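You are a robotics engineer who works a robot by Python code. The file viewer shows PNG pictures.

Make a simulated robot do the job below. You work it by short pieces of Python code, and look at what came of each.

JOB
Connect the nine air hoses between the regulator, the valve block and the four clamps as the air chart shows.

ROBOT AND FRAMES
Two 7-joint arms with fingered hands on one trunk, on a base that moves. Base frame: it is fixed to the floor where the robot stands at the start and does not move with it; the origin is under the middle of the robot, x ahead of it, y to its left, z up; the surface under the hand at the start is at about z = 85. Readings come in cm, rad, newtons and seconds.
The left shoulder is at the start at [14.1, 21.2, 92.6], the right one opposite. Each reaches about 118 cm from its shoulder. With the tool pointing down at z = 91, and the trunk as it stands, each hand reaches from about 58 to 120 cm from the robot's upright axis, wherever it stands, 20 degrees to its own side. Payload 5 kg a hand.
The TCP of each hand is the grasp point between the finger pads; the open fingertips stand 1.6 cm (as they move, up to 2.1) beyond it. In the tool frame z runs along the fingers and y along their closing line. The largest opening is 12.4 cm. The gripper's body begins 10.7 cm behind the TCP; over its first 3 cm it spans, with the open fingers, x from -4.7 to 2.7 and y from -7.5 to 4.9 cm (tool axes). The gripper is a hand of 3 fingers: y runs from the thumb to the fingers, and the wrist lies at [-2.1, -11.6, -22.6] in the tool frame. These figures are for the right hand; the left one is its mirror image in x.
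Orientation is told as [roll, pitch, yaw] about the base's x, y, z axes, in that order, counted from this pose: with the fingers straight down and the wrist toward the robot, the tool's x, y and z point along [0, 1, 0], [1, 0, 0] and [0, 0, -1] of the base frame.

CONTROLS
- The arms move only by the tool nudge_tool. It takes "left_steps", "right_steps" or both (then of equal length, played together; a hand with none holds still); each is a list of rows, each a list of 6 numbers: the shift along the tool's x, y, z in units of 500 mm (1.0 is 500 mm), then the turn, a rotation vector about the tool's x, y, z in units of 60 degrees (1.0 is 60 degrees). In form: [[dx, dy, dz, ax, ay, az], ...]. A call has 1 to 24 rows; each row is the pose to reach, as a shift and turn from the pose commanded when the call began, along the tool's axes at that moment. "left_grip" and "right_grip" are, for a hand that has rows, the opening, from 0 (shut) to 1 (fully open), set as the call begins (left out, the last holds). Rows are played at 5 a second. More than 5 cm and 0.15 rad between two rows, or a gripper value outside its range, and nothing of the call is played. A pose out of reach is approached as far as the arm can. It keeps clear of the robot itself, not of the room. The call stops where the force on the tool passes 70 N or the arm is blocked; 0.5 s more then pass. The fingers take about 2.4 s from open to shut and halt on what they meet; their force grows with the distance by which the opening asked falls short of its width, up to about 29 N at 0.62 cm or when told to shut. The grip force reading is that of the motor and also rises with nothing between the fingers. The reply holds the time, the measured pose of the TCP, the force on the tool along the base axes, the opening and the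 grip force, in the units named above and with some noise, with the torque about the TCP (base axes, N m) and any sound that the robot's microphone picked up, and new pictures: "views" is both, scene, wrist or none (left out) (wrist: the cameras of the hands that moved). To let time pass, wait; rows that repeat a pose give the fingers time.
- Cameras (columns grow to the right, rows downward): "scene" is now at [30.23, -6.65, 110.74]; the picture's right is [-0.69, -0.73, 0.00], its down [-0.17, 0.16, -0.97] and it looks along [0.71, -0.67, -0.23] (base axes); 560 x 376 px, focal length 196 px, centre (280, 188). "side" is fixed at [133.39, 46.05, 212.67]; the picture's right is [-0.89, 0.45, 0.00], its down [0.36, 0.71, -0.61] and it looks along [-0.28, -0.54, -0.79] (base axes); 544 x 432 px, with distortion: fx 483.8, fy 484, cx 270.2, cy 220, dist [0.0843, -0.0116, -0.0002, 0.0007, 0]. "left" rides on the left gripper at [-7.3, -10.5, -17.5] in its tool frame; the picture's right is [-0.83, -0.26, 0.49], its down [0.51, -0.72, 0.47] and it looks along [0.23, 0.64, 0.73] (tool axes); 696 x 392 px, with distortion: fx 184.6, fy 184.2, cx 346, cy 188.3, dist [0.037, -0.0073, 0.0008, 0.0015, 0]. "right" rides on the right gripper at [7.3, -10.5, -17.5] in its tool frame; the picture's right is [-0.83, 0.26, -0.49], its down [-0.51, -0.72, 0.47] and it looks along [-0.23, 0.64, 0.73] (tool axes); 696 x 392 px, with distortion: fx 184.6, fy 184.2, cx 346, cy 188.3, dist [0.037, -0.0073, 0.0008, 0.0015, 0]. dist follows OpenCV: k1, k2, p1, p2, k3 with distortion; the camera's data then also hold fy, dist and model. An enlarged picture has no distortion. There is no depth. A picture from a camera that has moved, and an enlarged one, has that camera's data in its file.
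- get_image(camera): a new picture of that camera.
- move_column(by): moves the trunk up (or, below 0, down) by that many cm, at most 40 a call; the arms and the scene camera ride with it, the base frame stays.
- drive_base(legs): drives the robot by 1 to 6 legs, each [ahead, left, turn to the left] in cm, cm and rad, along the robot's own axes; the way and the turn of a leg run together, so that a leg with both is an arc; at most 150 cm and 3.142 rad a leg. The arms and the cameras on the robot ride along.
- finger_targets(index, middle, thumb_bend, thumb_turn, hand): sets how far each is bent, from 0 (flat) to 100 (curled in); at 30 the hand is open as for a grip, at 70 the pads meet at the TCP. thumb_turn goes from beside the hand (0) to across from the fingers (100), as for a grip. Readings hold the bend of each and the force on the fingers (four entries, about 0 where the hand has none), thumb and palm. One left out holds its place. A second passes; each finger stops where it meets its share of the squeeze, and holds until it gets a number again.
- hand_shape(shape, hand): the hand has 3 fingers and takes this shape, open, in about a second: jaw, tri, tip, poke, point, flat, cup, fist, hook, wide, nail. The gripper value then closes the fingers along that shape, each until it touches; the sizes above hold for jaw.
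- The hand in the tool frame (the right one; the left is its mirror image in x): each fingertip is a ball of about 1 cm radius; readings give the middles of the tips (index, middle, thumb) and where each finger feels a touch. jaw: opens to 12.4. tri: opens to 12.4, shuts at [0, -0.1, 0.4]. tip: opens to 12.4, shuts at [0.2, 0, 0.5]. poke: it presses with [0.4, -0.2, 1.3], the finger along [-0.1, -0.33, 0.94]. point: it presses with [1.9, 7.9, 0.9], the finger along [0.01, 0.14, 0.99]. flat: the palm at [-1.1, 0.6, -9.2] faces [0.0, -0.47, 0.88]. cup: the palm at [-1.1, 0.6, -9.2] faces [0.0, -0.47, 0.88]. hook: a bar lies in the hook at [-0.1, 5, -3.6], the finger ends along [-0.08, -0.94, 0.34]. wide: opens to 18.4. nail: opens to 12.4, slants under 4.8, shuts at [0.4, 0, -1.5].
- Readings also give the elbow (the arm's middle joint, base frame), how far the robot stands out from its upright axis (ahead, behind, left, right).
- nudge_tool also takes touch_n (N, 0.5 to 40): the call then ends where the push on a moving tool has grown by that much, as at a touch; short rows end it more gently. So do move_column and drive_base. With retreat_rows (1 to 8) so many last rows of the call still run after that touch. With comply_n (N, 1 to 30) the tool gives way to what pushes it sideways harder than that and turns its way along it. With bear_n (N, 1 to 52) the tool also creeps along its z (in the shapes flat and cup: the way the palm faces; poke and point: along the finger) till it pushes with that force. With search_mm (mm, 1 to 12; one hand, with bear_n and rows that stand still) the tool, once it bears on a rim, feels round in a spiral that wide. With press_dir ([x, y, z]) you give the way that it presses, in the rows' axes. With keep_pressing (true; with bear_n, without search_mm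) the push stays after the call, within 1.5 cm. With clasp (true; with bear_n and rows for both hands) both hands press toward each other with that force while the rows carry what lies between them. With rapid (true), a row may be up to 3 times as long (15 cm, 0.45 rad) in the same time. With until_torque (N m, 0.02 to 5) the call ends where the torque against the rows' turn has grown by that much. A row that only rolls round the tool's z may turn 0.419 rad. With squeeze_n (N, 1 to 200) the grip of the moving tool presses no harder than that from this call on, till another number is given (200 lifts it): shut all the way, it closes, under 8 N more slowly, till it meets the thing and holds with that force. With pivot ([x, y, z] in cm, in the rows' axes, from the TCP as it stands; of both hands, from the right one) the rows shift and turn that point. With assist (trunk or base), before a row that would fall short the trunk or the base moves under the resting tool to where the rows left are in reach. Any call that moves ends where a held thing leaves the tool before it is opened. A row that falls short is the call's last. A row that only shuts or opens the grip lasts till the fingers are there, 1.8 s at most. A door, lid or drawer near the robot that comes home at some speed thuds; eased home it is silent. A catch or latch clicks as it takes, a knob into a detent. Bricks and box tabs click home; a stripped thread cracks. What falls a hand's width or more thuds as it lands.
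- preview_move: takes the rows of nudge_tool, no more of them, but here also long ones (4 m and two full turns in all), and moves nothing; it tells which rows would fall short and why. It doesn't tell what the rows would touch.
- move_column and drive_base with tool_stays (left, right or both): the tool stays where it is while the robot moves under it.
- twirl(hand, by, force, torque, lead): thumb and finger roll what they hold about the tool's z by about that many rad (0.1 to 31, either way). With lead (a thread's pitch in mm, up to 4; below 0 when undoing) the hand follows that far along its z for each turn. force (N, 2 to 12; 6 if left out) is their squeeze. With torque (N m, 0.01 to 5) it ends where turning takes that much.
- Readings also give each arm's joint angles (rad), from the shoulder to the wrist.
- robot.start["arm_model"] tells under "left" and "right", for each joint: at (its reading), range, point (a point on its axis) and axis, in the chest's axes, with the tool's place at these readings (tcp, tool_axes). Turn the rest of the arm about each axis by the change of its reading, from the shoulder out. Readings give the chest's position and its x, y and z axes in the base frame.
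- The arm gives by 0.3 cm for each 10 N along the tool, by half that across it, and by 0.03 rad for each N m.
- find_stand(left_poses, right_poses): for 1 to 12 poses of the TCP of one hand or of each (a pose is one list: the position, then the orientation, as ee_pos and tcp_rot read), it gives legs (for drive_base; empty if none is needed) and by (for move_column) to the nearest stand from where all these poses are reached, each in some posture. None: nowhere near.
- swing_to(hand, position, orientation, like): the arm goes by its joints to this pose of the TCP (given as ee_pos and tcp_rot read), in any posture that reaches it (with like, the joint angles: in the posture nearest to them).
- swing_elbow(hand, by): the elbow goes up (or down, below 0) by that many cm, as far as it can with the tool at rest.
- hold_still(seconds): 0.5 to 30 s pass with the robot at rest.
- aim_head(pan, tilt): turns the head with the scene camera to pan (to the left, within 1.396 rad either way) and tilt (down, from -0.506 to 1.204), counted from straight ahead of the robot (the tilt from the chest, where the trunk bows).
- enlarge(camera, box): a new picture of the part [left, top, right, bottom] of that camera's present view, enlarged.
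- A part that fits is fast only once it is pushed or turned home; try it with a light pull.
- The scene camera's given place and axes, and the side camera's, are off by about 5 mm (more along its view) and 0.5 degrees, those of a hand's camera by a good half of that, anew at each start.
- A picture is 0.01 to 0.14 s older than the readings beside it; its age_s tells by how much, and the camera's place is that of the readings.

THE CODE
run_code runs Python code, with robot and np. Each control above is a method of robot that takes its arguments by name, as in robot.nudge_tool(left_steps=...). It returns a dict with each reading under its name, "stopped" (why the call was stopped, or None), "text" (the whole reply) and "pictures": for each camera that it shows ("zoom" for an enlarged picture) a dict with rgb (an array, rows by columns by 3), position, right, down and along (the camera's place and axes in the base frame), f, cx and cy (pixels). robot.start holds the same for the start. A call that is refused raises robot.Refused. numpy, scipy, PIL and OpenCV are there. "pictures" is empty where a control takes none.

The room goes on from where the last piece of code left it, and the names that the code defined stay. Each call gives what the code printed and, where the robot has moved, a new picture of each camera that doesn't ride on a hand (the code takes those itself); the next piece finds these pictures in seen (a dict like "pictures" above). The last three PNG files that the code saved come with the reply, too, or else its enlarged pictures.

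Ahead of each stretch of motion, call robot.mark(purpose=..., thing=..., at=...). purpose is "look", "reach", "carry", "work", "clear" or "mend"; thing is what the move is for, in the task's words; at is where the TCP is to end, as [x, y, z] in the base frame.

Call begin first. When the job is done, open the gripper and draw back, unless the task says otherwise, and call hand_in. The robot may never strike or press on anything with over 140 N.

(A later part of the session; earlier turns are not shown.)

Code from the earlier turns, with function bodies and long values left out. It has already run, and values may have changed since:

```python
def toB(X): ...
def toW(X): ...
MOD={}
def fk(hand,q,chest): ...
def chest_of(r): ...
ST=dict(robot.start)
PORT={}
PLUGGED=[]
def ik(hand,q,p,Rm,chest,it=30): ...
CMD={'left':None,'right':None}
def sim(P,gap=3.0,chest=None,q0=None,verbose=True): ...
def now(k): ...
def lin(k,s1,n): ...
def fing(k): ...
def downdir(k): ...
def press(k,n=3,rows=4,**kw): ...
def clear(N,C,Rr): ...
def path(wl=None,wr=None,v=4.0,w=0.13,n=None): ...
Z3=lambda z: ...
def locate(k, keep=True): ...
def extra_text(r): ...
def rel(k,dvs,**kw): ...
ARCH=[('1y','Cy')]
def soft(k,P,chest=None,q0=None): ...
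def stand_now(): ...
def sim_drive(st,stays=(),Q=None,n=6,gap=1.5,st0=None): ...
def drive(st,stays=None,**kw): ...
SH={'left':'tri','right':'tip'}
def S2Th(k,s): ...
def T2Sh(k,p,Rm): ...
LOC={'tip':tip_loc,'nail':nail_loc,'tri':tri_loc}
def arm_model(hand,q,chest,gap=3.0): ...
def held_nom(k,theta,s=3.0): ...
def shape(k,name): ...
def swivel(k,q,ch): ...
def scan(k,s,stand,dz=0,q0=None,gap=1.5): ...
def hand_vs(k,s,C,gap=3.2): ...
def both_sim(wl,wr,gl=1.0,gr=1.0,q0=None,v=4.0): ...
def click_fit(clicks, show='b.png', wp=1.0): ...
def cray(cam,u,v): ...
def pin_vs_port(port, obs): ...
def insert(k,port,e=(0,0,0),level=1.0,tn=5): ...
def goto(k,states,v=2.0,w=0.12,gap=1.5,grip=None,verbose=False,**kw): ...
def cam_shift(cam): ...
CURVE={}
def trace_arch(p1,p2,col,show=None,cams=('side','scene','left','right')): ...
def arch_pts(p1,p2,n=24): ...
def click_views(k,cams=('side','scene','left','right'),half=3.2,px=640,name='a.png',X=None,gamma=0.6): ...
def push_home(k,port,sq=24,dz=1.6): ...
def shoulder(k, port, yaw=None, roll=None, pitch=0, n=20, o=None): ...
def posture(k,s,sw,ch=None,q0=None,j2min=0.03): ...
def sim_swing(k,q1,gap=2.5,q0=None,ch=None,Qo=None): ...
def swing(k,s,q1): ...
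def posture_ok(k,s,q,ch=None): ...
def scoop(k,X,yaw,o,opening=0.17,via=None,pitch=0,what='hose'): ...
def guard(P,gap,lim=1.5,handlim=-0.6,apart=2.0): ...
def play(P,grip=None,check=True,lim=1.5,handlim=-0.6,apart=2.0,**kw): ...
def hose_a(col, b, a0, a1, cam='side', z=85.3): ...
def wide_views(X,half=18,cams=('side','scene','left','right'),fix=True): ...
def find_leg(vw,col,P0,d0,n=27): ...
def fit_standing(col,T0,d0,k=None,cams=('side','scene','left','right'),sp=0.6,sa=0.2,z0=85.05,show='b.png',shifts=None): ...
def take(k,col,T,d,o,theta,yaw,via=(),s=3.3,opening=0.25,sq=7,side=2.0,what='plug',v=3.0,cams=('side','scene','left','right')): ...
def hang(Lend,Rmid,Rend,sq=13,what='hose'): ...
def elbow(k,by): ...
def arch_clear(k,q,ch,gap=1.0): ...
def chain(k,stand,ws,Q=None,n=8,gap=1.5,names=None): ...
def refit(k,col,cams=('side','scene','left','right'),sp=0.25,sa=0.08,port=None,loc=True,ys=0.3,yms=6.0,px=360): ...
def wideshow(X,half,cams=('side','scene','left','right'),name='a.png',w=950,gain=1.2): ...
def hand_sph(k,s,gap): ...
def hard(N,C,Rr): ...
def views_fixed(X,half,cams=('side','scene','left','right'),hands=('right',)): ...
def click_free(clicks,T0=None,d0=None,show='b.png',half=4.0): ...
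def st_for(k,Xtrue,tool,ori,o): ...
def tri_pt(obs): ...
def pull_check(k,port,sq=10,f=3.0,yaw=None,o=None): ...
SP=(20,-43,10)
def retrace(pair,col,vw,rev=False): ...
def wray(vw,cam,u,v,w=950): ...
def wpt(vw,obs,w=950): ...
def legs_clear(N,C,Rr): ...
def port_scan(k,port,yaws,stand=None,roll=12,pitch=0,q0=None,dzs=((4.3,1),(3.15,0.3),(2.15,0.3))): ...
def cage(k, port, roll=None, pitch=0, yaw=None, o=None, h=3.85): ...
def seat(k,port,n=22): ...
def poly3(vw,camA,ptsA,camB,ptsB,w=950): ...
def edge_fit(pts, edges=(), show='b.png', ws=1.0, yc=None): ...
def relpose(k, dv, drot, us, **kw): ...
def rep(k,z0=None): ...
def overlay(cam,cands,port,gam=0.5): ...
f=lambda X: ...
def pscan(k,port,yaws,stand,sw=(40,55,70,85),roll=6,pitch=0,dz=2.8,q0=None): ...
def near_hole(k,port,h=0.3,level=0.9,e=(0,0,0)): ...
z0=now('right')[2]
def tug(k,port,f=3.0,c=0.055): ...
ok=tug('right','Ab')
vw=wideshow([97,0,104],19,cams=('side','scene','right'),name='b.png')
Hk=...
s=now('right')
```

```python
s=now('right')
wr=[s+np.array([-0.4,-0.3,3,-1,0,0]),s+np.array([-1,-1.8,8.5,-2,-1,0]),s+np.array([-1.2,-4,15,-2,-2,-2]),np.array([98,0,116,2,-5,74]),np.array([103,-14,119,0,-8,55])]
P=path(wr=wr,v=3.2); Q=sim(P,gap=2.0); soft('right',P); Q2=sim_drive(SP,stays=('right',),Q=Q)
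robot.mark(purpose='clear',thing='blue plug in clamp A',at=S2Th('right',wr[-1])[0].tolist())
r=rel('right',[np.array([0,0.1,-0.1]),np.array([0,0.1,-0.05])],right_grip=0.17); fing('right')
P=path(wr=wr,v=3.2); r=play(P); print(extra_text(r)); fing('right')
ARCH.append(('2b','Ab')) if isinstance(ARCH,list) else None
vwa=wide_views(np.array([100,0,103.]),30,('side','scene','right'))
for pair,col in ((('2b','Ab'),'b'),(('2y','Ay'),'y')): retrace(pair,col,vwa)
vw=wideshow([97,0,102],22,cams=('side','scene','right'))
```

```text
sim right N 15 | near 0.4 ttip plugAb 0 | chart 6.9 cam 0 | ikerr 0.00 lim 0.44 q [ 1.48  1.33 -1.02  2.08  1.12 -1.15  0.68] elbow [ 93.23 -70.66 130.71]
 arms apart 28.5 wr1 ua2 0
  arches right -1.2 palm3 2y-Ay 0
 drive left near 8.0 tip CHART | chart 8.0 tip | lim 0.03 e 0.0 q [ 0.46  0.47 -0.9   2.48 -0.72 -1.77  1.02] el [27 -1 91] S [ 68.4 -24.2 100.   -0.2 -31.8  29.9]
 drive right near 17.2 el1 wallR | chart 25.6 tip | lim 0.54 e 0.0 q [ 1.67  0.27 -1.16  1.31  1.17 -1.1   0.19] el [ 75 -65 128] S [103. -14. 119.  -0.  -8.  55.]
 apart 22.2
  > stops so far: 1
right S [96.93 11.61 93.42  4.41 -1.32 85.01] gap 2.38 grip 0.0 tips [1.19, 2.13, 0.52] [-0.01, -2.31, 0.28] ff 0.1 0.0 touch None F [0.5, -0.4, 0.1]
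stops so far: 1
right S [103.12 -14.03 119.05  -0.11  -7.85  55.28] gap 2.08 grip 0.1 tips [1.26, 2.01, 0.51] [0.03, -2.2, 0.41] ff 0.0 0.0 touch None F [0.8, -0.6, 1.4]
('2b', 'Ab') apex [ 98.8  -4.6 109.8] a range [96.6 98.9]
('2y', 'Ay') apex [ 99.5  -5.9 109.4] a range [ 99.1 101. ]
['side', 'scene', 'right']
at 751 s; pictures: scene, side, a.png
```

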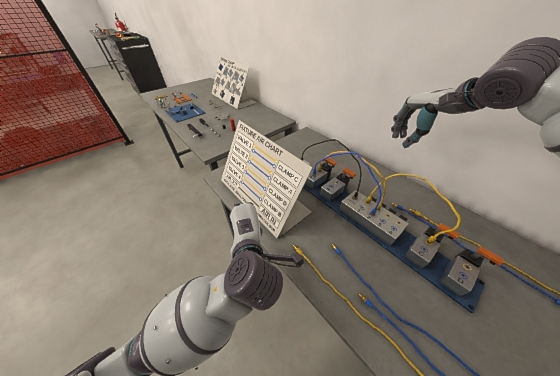

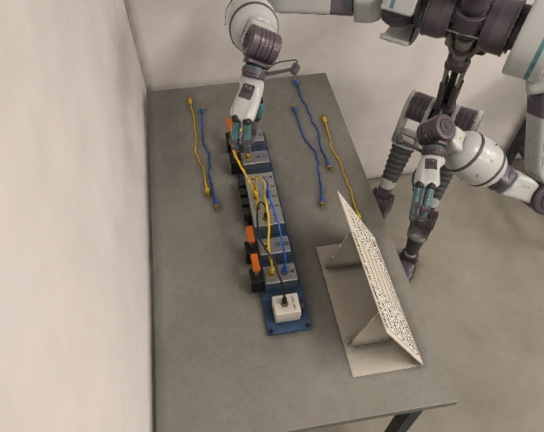

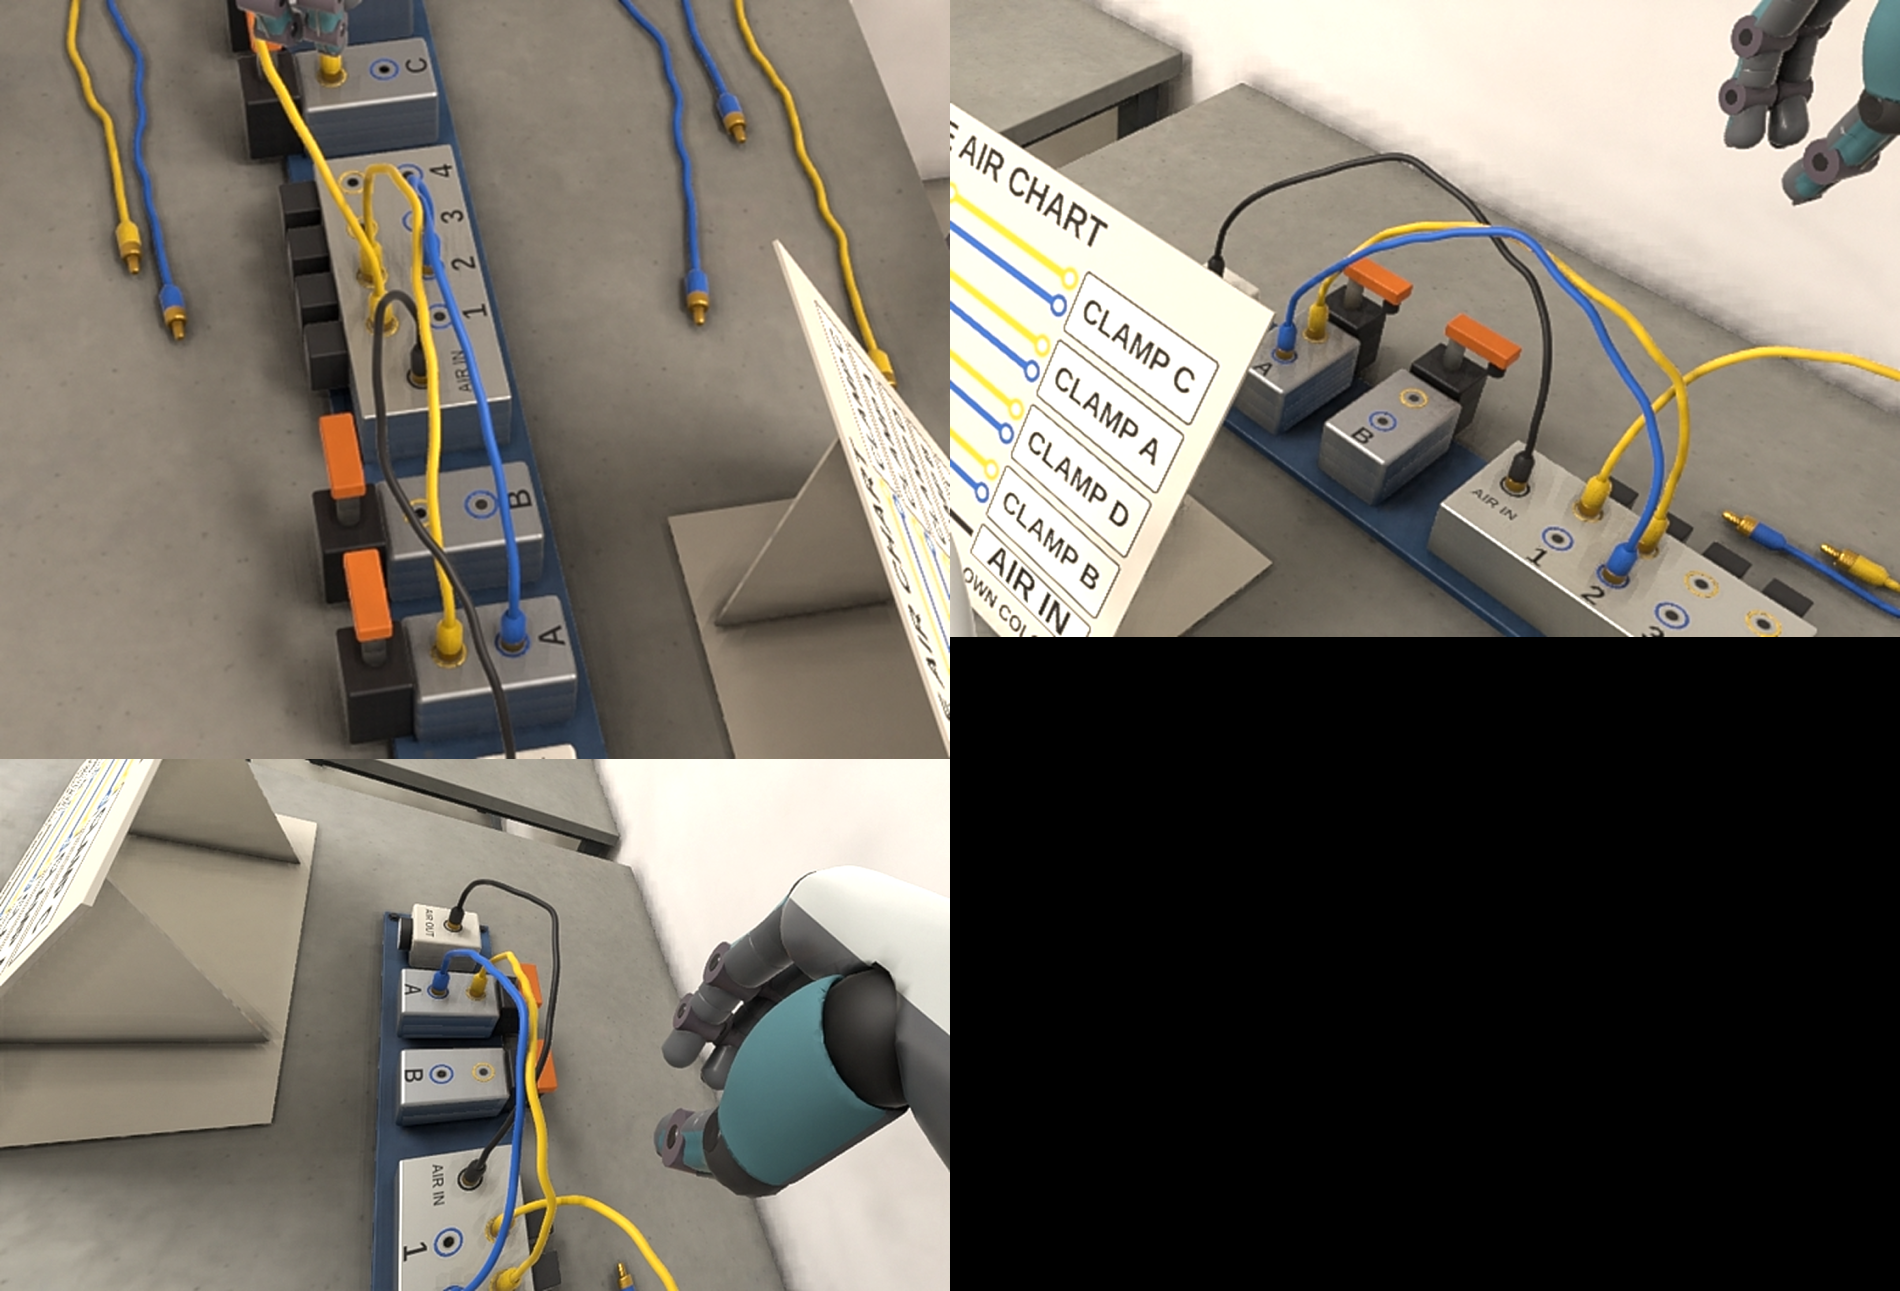

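```python
robot.mark(purpose='reach',thing='yellow hose for valve 3',at=toW(np.array([117,-50,86.3])).tolist())
r=drive(SP,stays='right')
vw=wideshow([116,-52,85.3],30,cams=('side','scene'))
```

```text
t 757.2 stopped None base [7.13, -46.91, -0.112] chest [8.74, -47.07, 134.58] bow 15.5
  left tcpB [ 67.94 -23.74 100.27] F [-0.6, -0.9, -0.2] gap 2.11 grip 0.2 elbowB [27.28 -0.78 91.42] q [ 0.46  0.47 -0.9   2.48 -0.72 -1.77  1.02]
  right tcpB [102.91 -13.54 119.36] F [-0.6, -0.4, -0.7] gap 2.08 grip 0.0 elbowB [ 75.76 -64.1  127.8 ] q [ 1.68  0.27 -1.17  1.3   1.18 -1.1   0.19]
  > stops so far: 1
stand [ 20.58 -42.75  10.64]
['side', 'scene']
at 757 s; pictures: scene, side, a.png
```

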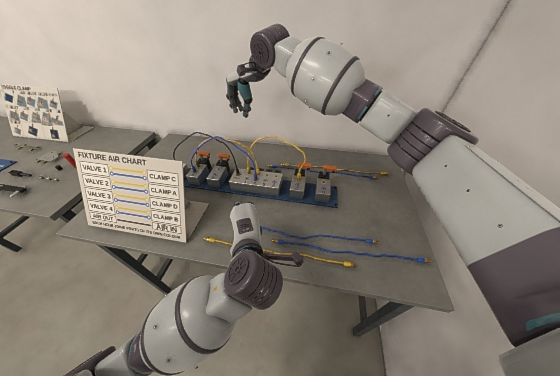

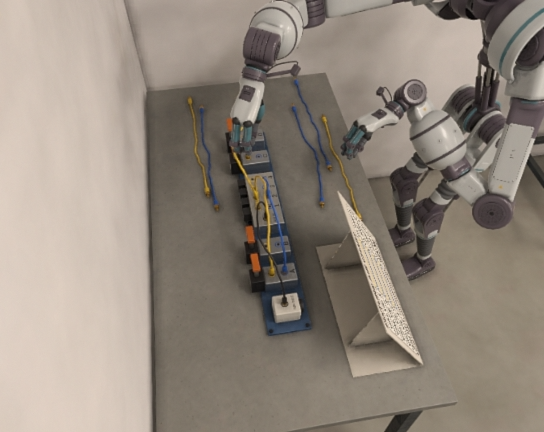

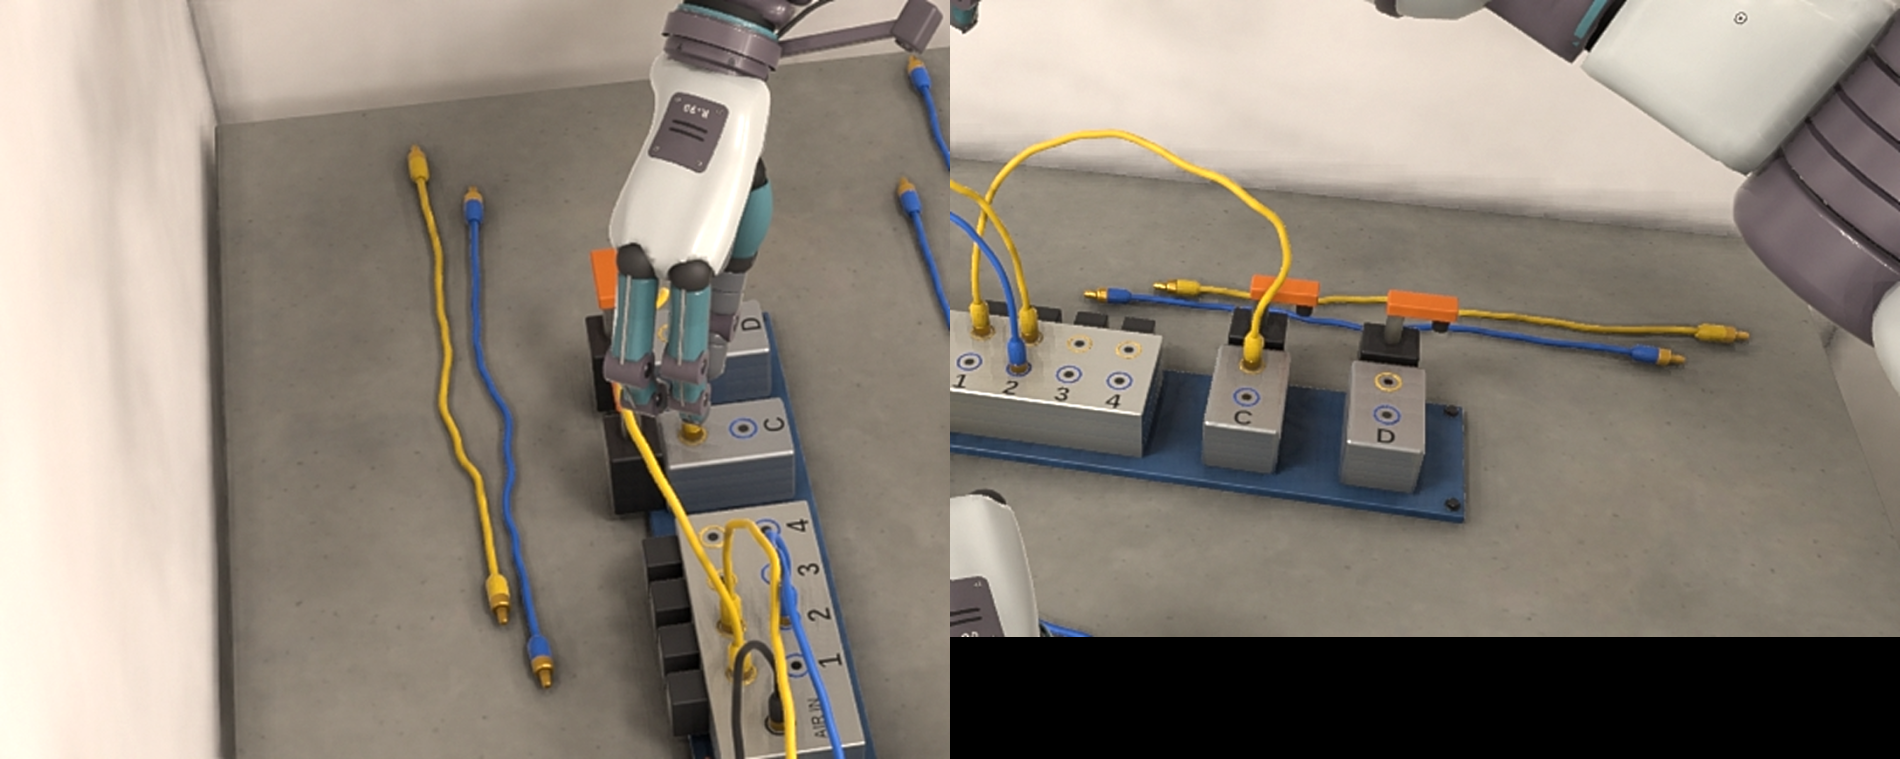

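```python
E1=wpt(vw,[('side',416,146),('scene',799,337)]); E2=wpt(vw,[('side',503,625),('scene',204,286)])
E3=wpt(vw,[('side',473,187),('scene',735,360)]); E4=wpt(vw,[('side',546,688),('scene',134,293)])
for b in (-45,-48,-51,-54,-57): print(b,end=' '); hose_a('y',b,113,124); print('    ',end=''); hose_a('b',b,109,119)
print(LOC['nail'](2.0))
```

```text
point [118.12 -81.31  85.65] miss [0.05, 0.05]
point [116.08 -25.87  85.49] miss [0.05, 0.05]
point [113.77 -74.95  85.68] miss [0.06, 0.06]
point [113.67 -19.41  85.62] miss [0.05, 0.05]
-45 hose at a=117.71 slope -10.1 deg, width 0.63, cols 100%
    hose at a=113.81 slope 4.6 deg, width 0.53, cols 100%
-48 hose at a=118.17 slope -7.5 deg, width 0.63, cols 100%
    hose at a=113.95 slope -10.4 deg, width 0.54, cols 100%
-51 hose at a=118.19 slope 7.1 deg, width 0.63, cols 100%
    hose at a=114.60 slope -13.4 deg, width 0.54, cols 100%
-54 hose at a=117.80 slope 6.7 deg, width 0.63, cols 100%
    hose at a=115.06 slope -4.5 deg, width 0.50, cols 100%
-57 hose at a=117.63 slope -1.0 deg, width 0.62, cols 100%
    hose at a=115.09 slope 2.8 deg, width 0.50, cols 100%
[('tip', [0.5, 1.9000000000000001, -1.4], 0.87), ('ttip', [0.3, -2.2, -1.6], 1.0), ('DIP', [0.5, 3.75, -1.7], 0.95), ('tIP', [0.2, -4.640000000000001, -2.2], 1.15), ('tdist', [0.25, -3.45, -1.9], 1.0), ('imid', [0.55, 4.840000000000001, -2.8], 0.95), ('PIP', [0.6, 5.93, -4.0], 1.15), ('MCP', [1.2, 3.6, -9.2], 1.4), ('prox', [0.9, 4.6, -6.5], 1.15), ('tprox', [0.1, -4.73, -3.8], 1.1), ('tMCP', [0, -4.819999999999999, -5.6], 1.5), ('mPIP', [-1.9, 3.6, -3.9], 1.15), ('mDIP', [-1.5, -0.2, -3.7], 1.0), ('mmid', [-1.7, 1.7, -3.8], 0.95), ('mtip', [-1.2, -0.4, -5.6], 0.87), ('mMCP', [-2.2, 3.6, -9.2], 1.4), ('mprox', [-2.05, 3.6, -6.5], 1.1), ('palm1', [-0.7, 2, -10.5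], 3.0), ('thenar', [0.4, -4.6, -9], 2.4), ('palm2', [-1, -1, -12.5], 3.6), ('palm3', [-1, -4.5, -13.5], 3.8), ('flange', [-2.1, -7.2, -16.8], 4.5), ('cam', [7.65, -11.4, -18.5], 2.0), ('stalk', [3.5, -9.5, -17.5], 1.0)]
at 757 s; pictures: 3512_zoom.png, 3514_zoom.png, 3516_zoom.png
```

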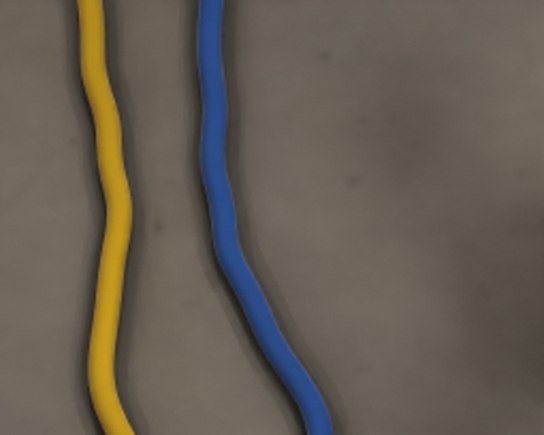

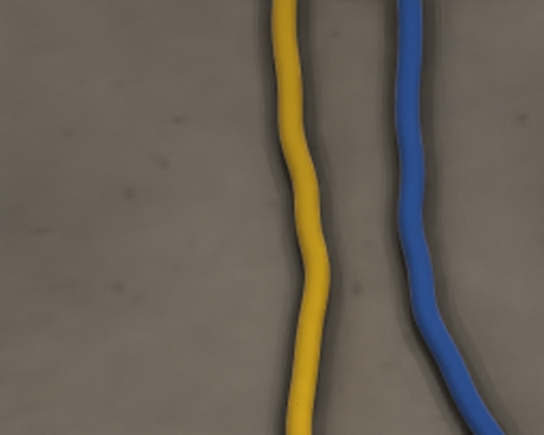

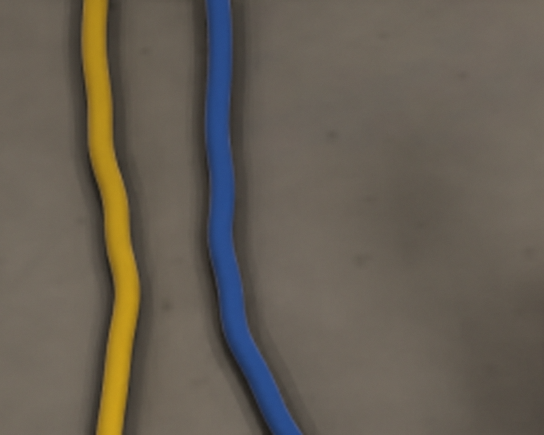

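```python
a0,yw=hose_a('y',-49.5,113,124); 
SHold=SH['right']; SH['right']='nail'
tg=np.array([a0+0.15,-49.5,86.3,0,-1,2])
wr=[np.array([111,-30,119.5,0,-8,30]),np.array([117.5,-47,110,0,-4,7]),tg+np.array([0,0,8,0,0,0])]
P=path(wr=wr,v=4.0); Q=sim(P,gap=2.0); soft('right',P); print('sw',swivel('right',Q['right'],chest_of(ST)))
q=np.array(ST['right_joint angles']); ch=chest_of(ST)
for i,(p,Rm) in enumerate(P['right']):
    q,e=ik('right',q,p,Rm,ch)
    if i%3==0: print(i,np.round(toB(fk('right',q,ch)[2][3])))
for o in scan('right',tg,stand_now(),q0=Q['right'],gap=2.0)[::2]:
    M=arm_model('right',o[3],ch,2.0); print('sw %.0f lim %.2f'%(o[0],o[2]),clear(*M)[0],legs_clear(*M),np.round(toB(fk('right',o[3],ch)[2][3])))
SH['right']=SHold
```

```text
hose at a=118.25 slope 0.1 deg, width 0.63, cols 100%
 sim right N 16 | near 6.2 tIP postD 15 | chart 27.2 ttip 0 | ikerr 0.00 lim 0.69 q [ 1.44  0.57 -1.24  1.13  0.76 -1.02  0.81] elbow [ 70.72 -78.11 118.54]
 arms apart 22.7 cam ua1 0
  arches right 7.3 cam 1y-Cy 15
sw 74.5471116080581
0 [ 76. -64. 128.]
3 [ 75. -71. 128.]
6 [ 74. -76. 127.]
9 [ 72. -80. 125.]
12 [ 71. -80. 122.]
15 [ 71. -78. 119.]
sw -38 lim 0.13 (3.6, 'imid', 'table') ((6.9, 'cam', '1y-Cy'), (3.7, 'cam', '1y-Cy')) [ 63. -46. 106.]
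sw -25 lim 0.23 (3.6, 'imid', 'table') ((6.9, 'cam', '1y-Cy'), (3.7, 'cam', '1y-Cy')) [ 62. -49. 103.]
sw -12 lim 0.33 (3.6, 'imid', 'table') ((6.9, 'cam', '1y-Cy'), (3.7, 'cam', '1y-Cy')) [ 63. -54. 102.]
sw 1 lim 0.44 (3.6, 'imid', 'table') ((6.9, 'cam', '1y-Cy'), (3.7, 'cam', '1y-Cy')) [ 63. -58. 102.]
sw 14 lim 0.55 (3.6, 'imid', 'table') ((6.9, 'cam', '1y-Cy'), (3.7, 'cam', '1y-Cy')) [ 64. -63. 102.]
sw 27 lim 0.66 (3.6, 'imid', 'table') ((6.9, 'cam', '1y-Cy'), (3.7, 'cam', '1y-Cy')) [ 65. -67. 104.]
sw 40 lim 0.75 (3.6, 'imid', 'table') ((6.9, 'cam', '1y-Cy'), (3.7, 'cam', '1y-Cy')) [ 66. -71. 106.]
sw 52 lim 0.83 (3.6, 'imid', 'table') ((6.9, 'cam', '1y-Cy'), (3.7, 'cam', '1y-Cy')) [ 67. -74. 109.]
sw 64 lim 0.90 (3.6, 'imid', 'table') ((6.9, 'cam', '1y-Cy'), (3.7, 'cam', '1y-Cy')) [ 69. -76. 112.]
sw 75 lim 0.94 (3.6, 'imid', 'table') ((6.9, 'cam', '1y-Cy'), (3.7, 'cam', '1y-Cy')) [ 70. -77. 116.]
sw 86 lim 0.96 (3.6, 'imid', 'table') ((6.9, 'cam', '1y-Cy'), (3.7, 'cam', '1y-Cy')) [ 71. -77. 120.]
sw 98 lim 0.86 (3.6, 'imid', 'table') ((6.9, 'cam', '1y-Cy'), (3.7, 'cam', '1y-Cy')) [ 73. -77. 123.]
sw 109 lim 0.63 (3.6, 'imid', 'table') ((6.9, 'cam', '1y-Cy'), (3.7, 'cam', '1y-Cy')) [ 74. -76. 127.]
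sw 120 lim 0.40 (3.6, 'imid', 'table') ((6.9, 'cam', '1y-Cy'), (3.7, 'cam', '1y-Cy')) [ 74. -74. 131.]
sw 132 lim 0.18 (3.6, 'imid', 'table') ((6.9, 'cam', '1y-Cy'), (3.7, 'cam', '1y-Cy')) [ 75. -71. 134.]
at 757 s; pictures: 3518_zoom.png
```

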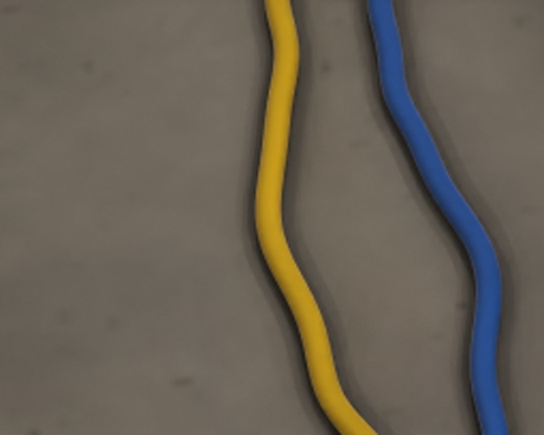

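```python
robot.mark(purpose='reach',thing='yellow hose for valve 3',at=S2Th('right',tg)[0].tolist())
elbow('right',-16)
shape('right','nail'); CMD['right']=None
wr=[np.array([111,-30,119.5,0,-8,30]),np.array([117.5,-47,110,0,-4,7]),tg+np.array([0,0,9,0,0,0]),tg+np.array([0,0,3,0,0,0])]
P=path(wr=wr,v=4.0); Q=sim(P,gap=2.0); soft('right',P)
r=play(P,grip={'right':0.15}); print(extra_text(r)); fing('right'); print(toB(ST['right_elbow']))
pose,dx=locate('right',keep=False); print('dx',toB(dx))
a1,_=hose_a('y',-49.5,115.8,122,cam='right'); a2,_=hose_a('y',-49.5,115.8,122)
vw=wideshow([118,-49.5,86.5],6,cams=('side','right'))
```

```text
elbow  [ 1.28 -0.24 -0.19  1.3   0.37 -1.6  -0.32] [ 66.26 -43.7  112.35] sw 2
 sim right N 17 | near 4.7 imid table 16 | chart 27.2 ttip 0 | ikerr 0.00 lim 0.18 q [ 1.04  0.06 -0.    1.07 -0.04 -1.18  0.13] elbow [ 63.61 -59.03 101.97]
 arms apart 1.2 cam el2 0
  arches right 4.6 cam 1y-Cy 16
stops so far: 1
right S [118.46 -49.59  89.27   0.11  -0.92   2.05] gap 1.93 grip 0.0 tips [0.51, 2.1, -1.36] [0.25, -2.17, -1.58] ff 0.0 0.0 touch None F [0.4, -0.5, 0.8]
[ 66.04 -69.41 105.62]
right ports [] shift [0. 0. 0.] | vs cmd [ 0.03 -0.09  0.15]
dx [0. 0. 0.]
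hose at a=118.32 slope -9.1 deg, width 0.68, cols 65%
hose at a=118.25 slope 0.1 deg, width 0.63, cols 100%
['side', 'right']
at 765 s; pictures: scene, side, a.png
```

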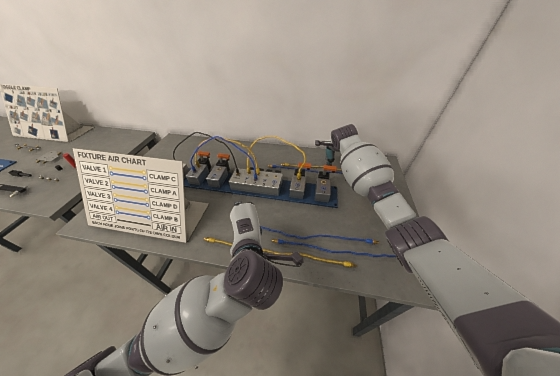

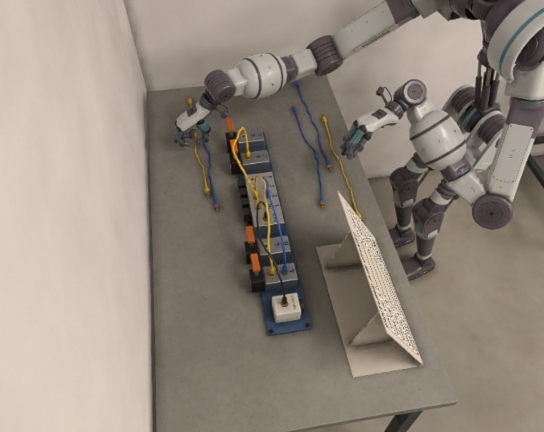

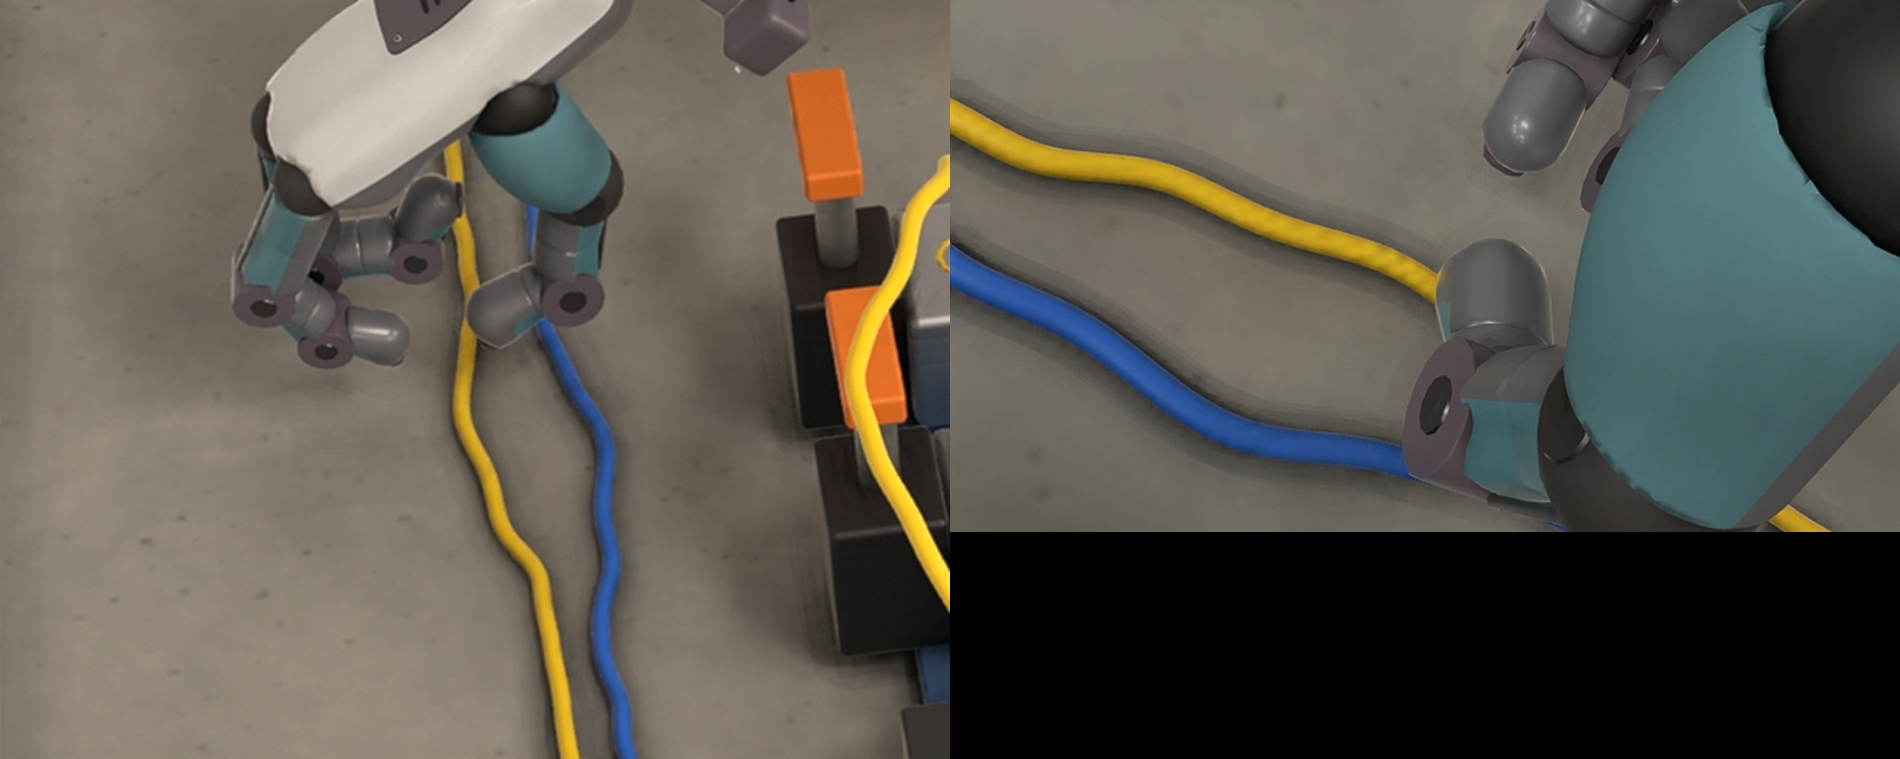

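```python
tg=np.array([118.4,-49.5,86.3,0,-1,2])
r=play({'right':lin('right',tg,4)},touch_n=3); fing('right')
r=press('right',n=3.5,rows=4); rep('right',86.3)
vw=wideshow([118,-49.5,86],4,cams=('side','right'))
```

```text
right S [118.42 -49.41  86.12   0.17  -0.92   2.05] gap 1.93 grip 0.1 tips [0.51, 2.1, -1.36] [0.25, -2.17, -1.58] ff 0.0 0.1 touch None F [-0.3, 0.5, 0.8]
right S [118.5  -49.5   86.01   0.17  -1.09   1.93] gap 1.94 grip 0.0 tips [0.48, 2.0, -1.52] [0.29, -2.08, -1.66] ff 2.4 0.2 touch [[0.96, 1.38, -0.49], None, None] F [0.36, -0.24, 1.93]
   sank 0.29 F [ 0.41 -0.12  1.93] M [0.03 0.01 0.01] [2.4, 0.0, 0.0, 0.0, 0.2, 0.0] [[0.48, 2.0, -1.52], [-1.43, -0.45, -5.73], [0.29, -2.08, -1.66]]
['side', 'right']
at 768 s; pictures: scene, side, a.png
```

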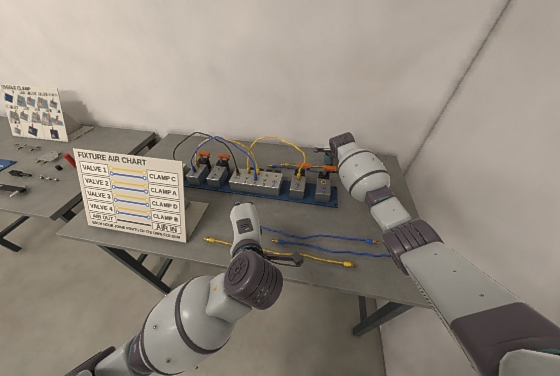

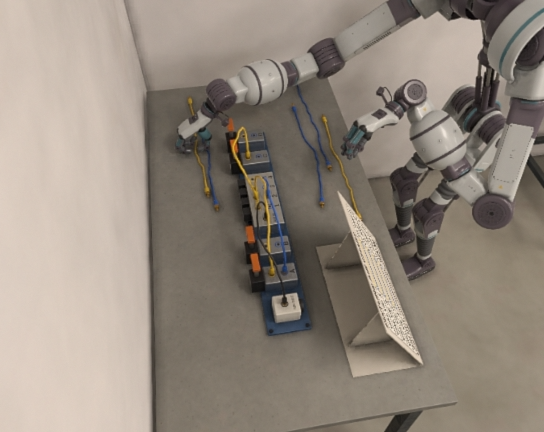

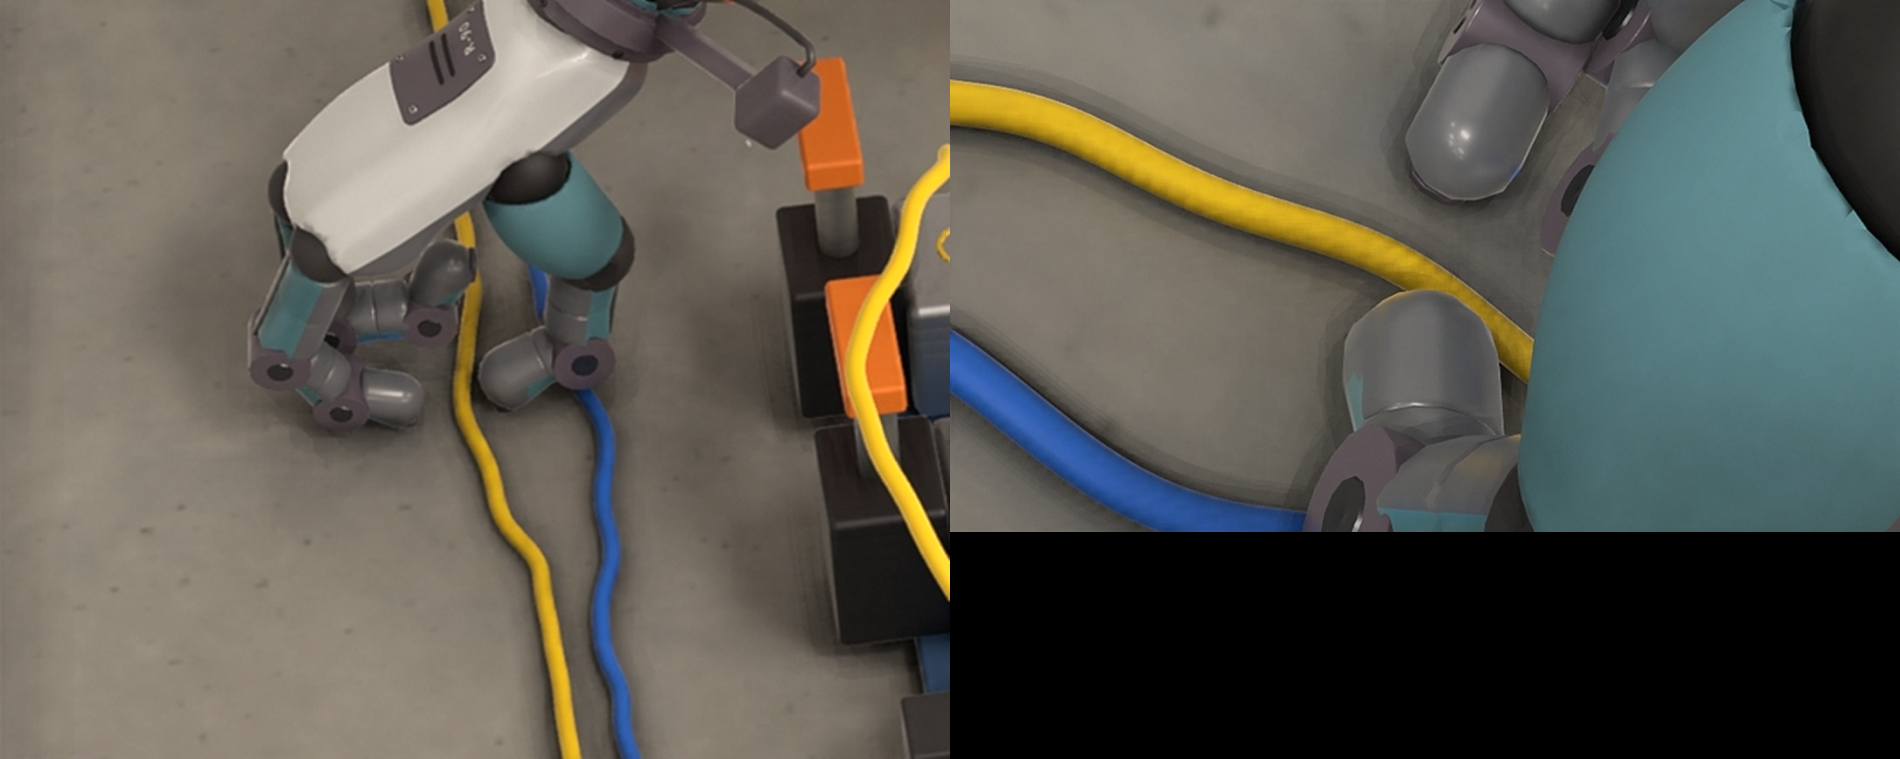

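```python
robot.mark(purpose='carry',thing='yellow hose for valve 3',at=toW(np.array([86,-36,108.])).tolist())
r=press('right',n=3.5,rows=3,right_grip=0.0,squeeze_n=5); rep('right',86.0)
r=rel('right',[Z3(x) for x in (0.8,1.6,2.4,3.4,4.6)]); rep('right',86.0)
vw=wideshow([118,-49.5,89],6,cams=('side','right'))
```

```text
right S [118.49 -49.33  86.06   0.17  -1.09   1.93] gap 0.03 grip 0.1 tips [0.58, 0.82, -1.44] [0.26, -1.2, -1.55] ff 3.4 0.1 touch [[1.1, 0.16, -0.56], None, None] F [0.15, 0.08, 3.63]
   sank -0.06 F [0.12 0.12 3.63] M [ 0.03 -0.    0.01] [3.4, 0.1, 0.0, 0.1, 0.1, 0.1] [[0.58, 0.82, -1.44], [-1.43, -0.45, -5.73], [0.26, -1.2, -1.55]]
  > stops so far: 1
right S [118.58 -49.51  90.26   0.06  -1.09   1.93] gap 0.03 grip 5.1 tips [0.58, 0.82, -1.44] [0.28, -1.27, -1.5] ff 0.0 0.0 touch None F [-0.7, -0.4, 0.5]
   sank -4.26 F [-0.55 -0.59  0.5 ] M [ 0.   -0.01 -0.02] [0.0, 0.1, 0.1, 0.0, 0.0, 0.0] [[0.58, 0.82, -1.44], [-1.33, -0.42, -6.86], [0.28, -1.27, -1.5]]
['side', 'right']
at 771 s; pictures: scene, side, a.png
```

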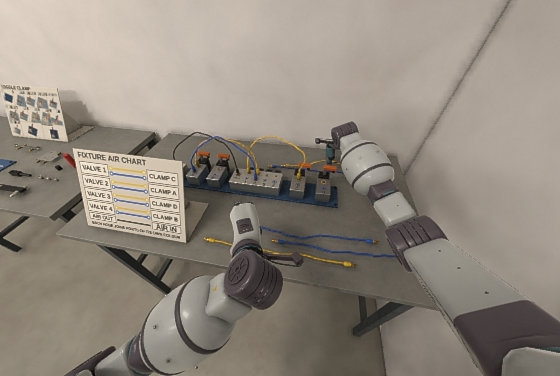

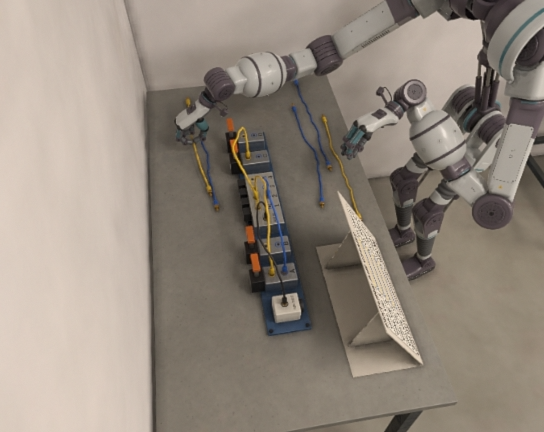

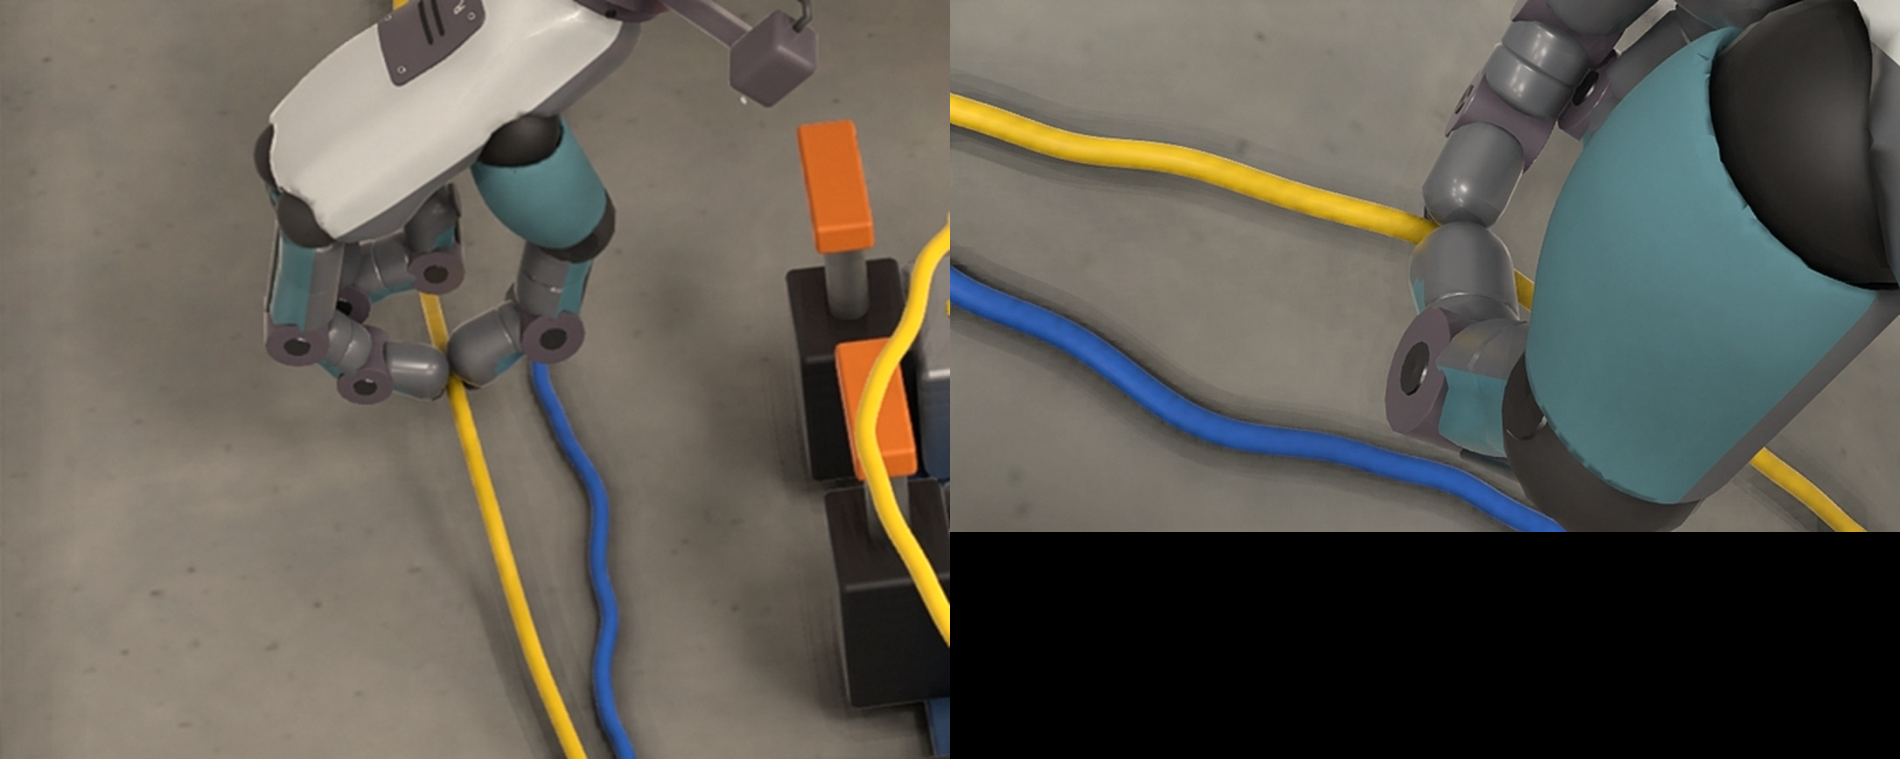

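```python
sR=now('right'); sL=now('left')
wr=[np.array([118,-51,104,0,-3,1]),np.array([116,-54,122,0,-9,0]),np.array([112,-55,131,0,-15,0]),np.array([100,-55,131.5,0,-22,0]),np.array([89,-51,126,0,-25,-3]),np.array([86,-42,116,0,-18,-7]),np.array([86,-37,107,0,-12,-9])]
Le=np.array([71,-11.5,94,0,-12,12]); wl=[sL+(Le-sL)*u for u in (0.02,0.1,0.25,0.5,0.75,0.92,1)]
P,Q=both_sim(wl,wr,2.6,0.3,v=3.6)
q=np.array(ST['right_joint angles']); ch=chest_of(ST); el=[]
for i,(p,Rm) in enumerate(P['right']):
    q,e=ik('right',q,p,Rm,ch); el.append(toB(fk('right',q,ch)[2][3])[1])
print('elbow b min',min(el))
```

```text
sim left N 28 | near 8.2 mprox CHART 27 | chart 8.2 mprox 27 | ikerr 0.00 lim 0.01 q [ 0.44  0.87 -0.52  2.39  0.19 -1.37  0.94] elbow [ 22.03  15.   102.52]
 sim right N 28 | near 4.7 el1 wallR 17 | chart 28.2 cam 27 | ikerr 0.00 lim 0.00 q [ 0.96  0.39 -0.79  2.15 -0.   -1.96  1.06] elbow [ 61.16 -72.78 100.66]
 arms apart 15.4 cam wr2 27
  arches left 22.1 PIP 2b-Ab 26
  arches right 5.6 cam 1y-Cy 0
elbow b min -81.08615185914682
at 771 s; pictures: none, as the robot has not moved
```

```python
def along(k,P,every=3):
    q=np.array(ST[k+'_joint angles']); ch=chest_of(ST); rng=MOD[k]['rng']
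    for i,(p,Rm) in enumerate(P[k]):
        q,e=ik(k,q,p,Rm,ch); m=np.minimum(q-rng[:,0],rng[:,1]-q)
        if i%every==0 or i==len(P[k])-1: print(i,np.round(T2Sh(k,p,Rm)).astype(int),'el',np.round(toB(fk(k,q,ch)[2][3])).astype(int),'sw %.0f'%swivel(k,q,ch),'j%d %.2f'%(np.argmin(m)+1,m.min()))
wr=[np.array([118,-50.5,104,0,-3,1]),np.array([116,-52.5,122,0,-11,0]),np.array([112,-53,130,0,-18,0]),np.array([100,-52.5,130.5,0,-26,-2]),np.array([89,-48.5,125,0,-29,-5]),np.array([86,-41,115.5,0,-21,-8]),np.array([86,-37,107,0,-13,-9])]
P,Q=both_sim(wl,wr,2.6,0.3,v=3.6); along('right',P,2)
```

```text
sim left N 27 | near 8.2 mprox CHART 26 | chart 8.2 mprox 26 | ikerr 0.00 lim 0.01 q [ 0.44  0.87 -0.52  2.39  0.19 -1.37  0.94] elbow [ 22.03  15.   102.52]
 sim right N 27 | near 4.1 el2 table 26 | chart 28.2 cam 26 | ikerr 0.00 lim 0.02 q [ 0.89  0.32 -0.7   2.15 -0.11 -1.95  0.94] elbow [ 58.7  -70.12  97.74]
 arms apart 15.0 cam wr2 26
  arches left 22.1 PIP 2b-Ab 25
  arches right 5.6 cam 1y-Cy 0
0 [119 -50  91   0  -1   2] el [ 66 -69 106] sw 34 j2 0.72
2 [118 -50  97   0  -2   1] el [ 67 -70 107] sw 34 j6 0.74
4 [118 -51 104   0  -3   1] el [ 68 -71 109] sw 33 j6 0.64
6 [117 -51 111   0  -5   0] el [ 69 -72 111] sw 33 j6 0.56
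8 [117 -52 118   0  -9   0] el [ 70 -73 113] sw 33 j6 0.50
10 [115 -53 125   0 -13   0] el [ 71 -74 115] sw 33 j6 0.44
12 [111 -53 130   0 -19   0] el [ 70 -76 115] sw 34 j6 0.40
14 [104 -53 130   0 -24  -1] el [ 68 -78 111] sw 35 j6 0.32
16 [ 97 -52 130   0 -27  -3] el [ 66 -79 109] sw 37 j6 0.22
18 [ 90 -50 126   0 -29  -4] el [ 64 -79 106] sw 40 j6 0.13
20 [ 87 -46 122   0 -27  -6] el [ 63 -77 104] sw 40 j6 0.07
22 [ 86 -42 116   0 -22  -8] el [ 62 -73 101] sw 39 j6 0.02
24 [ 86 -38 110   0 -16  -9] el [ 60 -71  99] sw 36 j6 0.04
26 [ 86 -37 107   0 -13  -9] el [ 59 -70  98] sw 35 j6 0.06
at 771 s; pictures: none, as the robot has not moved
```

```python
wr[5][4]=-24; wr[6][4]=-15; wr[4][4]=-31
P=path(wl=wl,wr=wr,v=3.4)
robot.mark(purpose='carry',thing='yellow hose for valve 3',at=S2Th('right',wr[-1])[0].tolist())
r=play(P); print(extra_text(r)); fing('right'); print(toB(ST['right_elbow']))
vw=wideshow([86,-38,95],18,cams=('side','scene','left','right'))
```

```text
stops so far: 1
right S [ 85.9  -36.96 107.26  -0.17 -15.07  -8.84] gap 0.03 grip 5.4 tips [0.58, 0.82, -1.44] [0.28, -1.27, -1.5] ff 0.0 0.1 touch None F [0.4, -0.1, 0.0]
[ 58.54 -70.27  97.56]
['side', 'scene', 'left', 'right']
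at 778 s; pictures: scene, side, a.png
```

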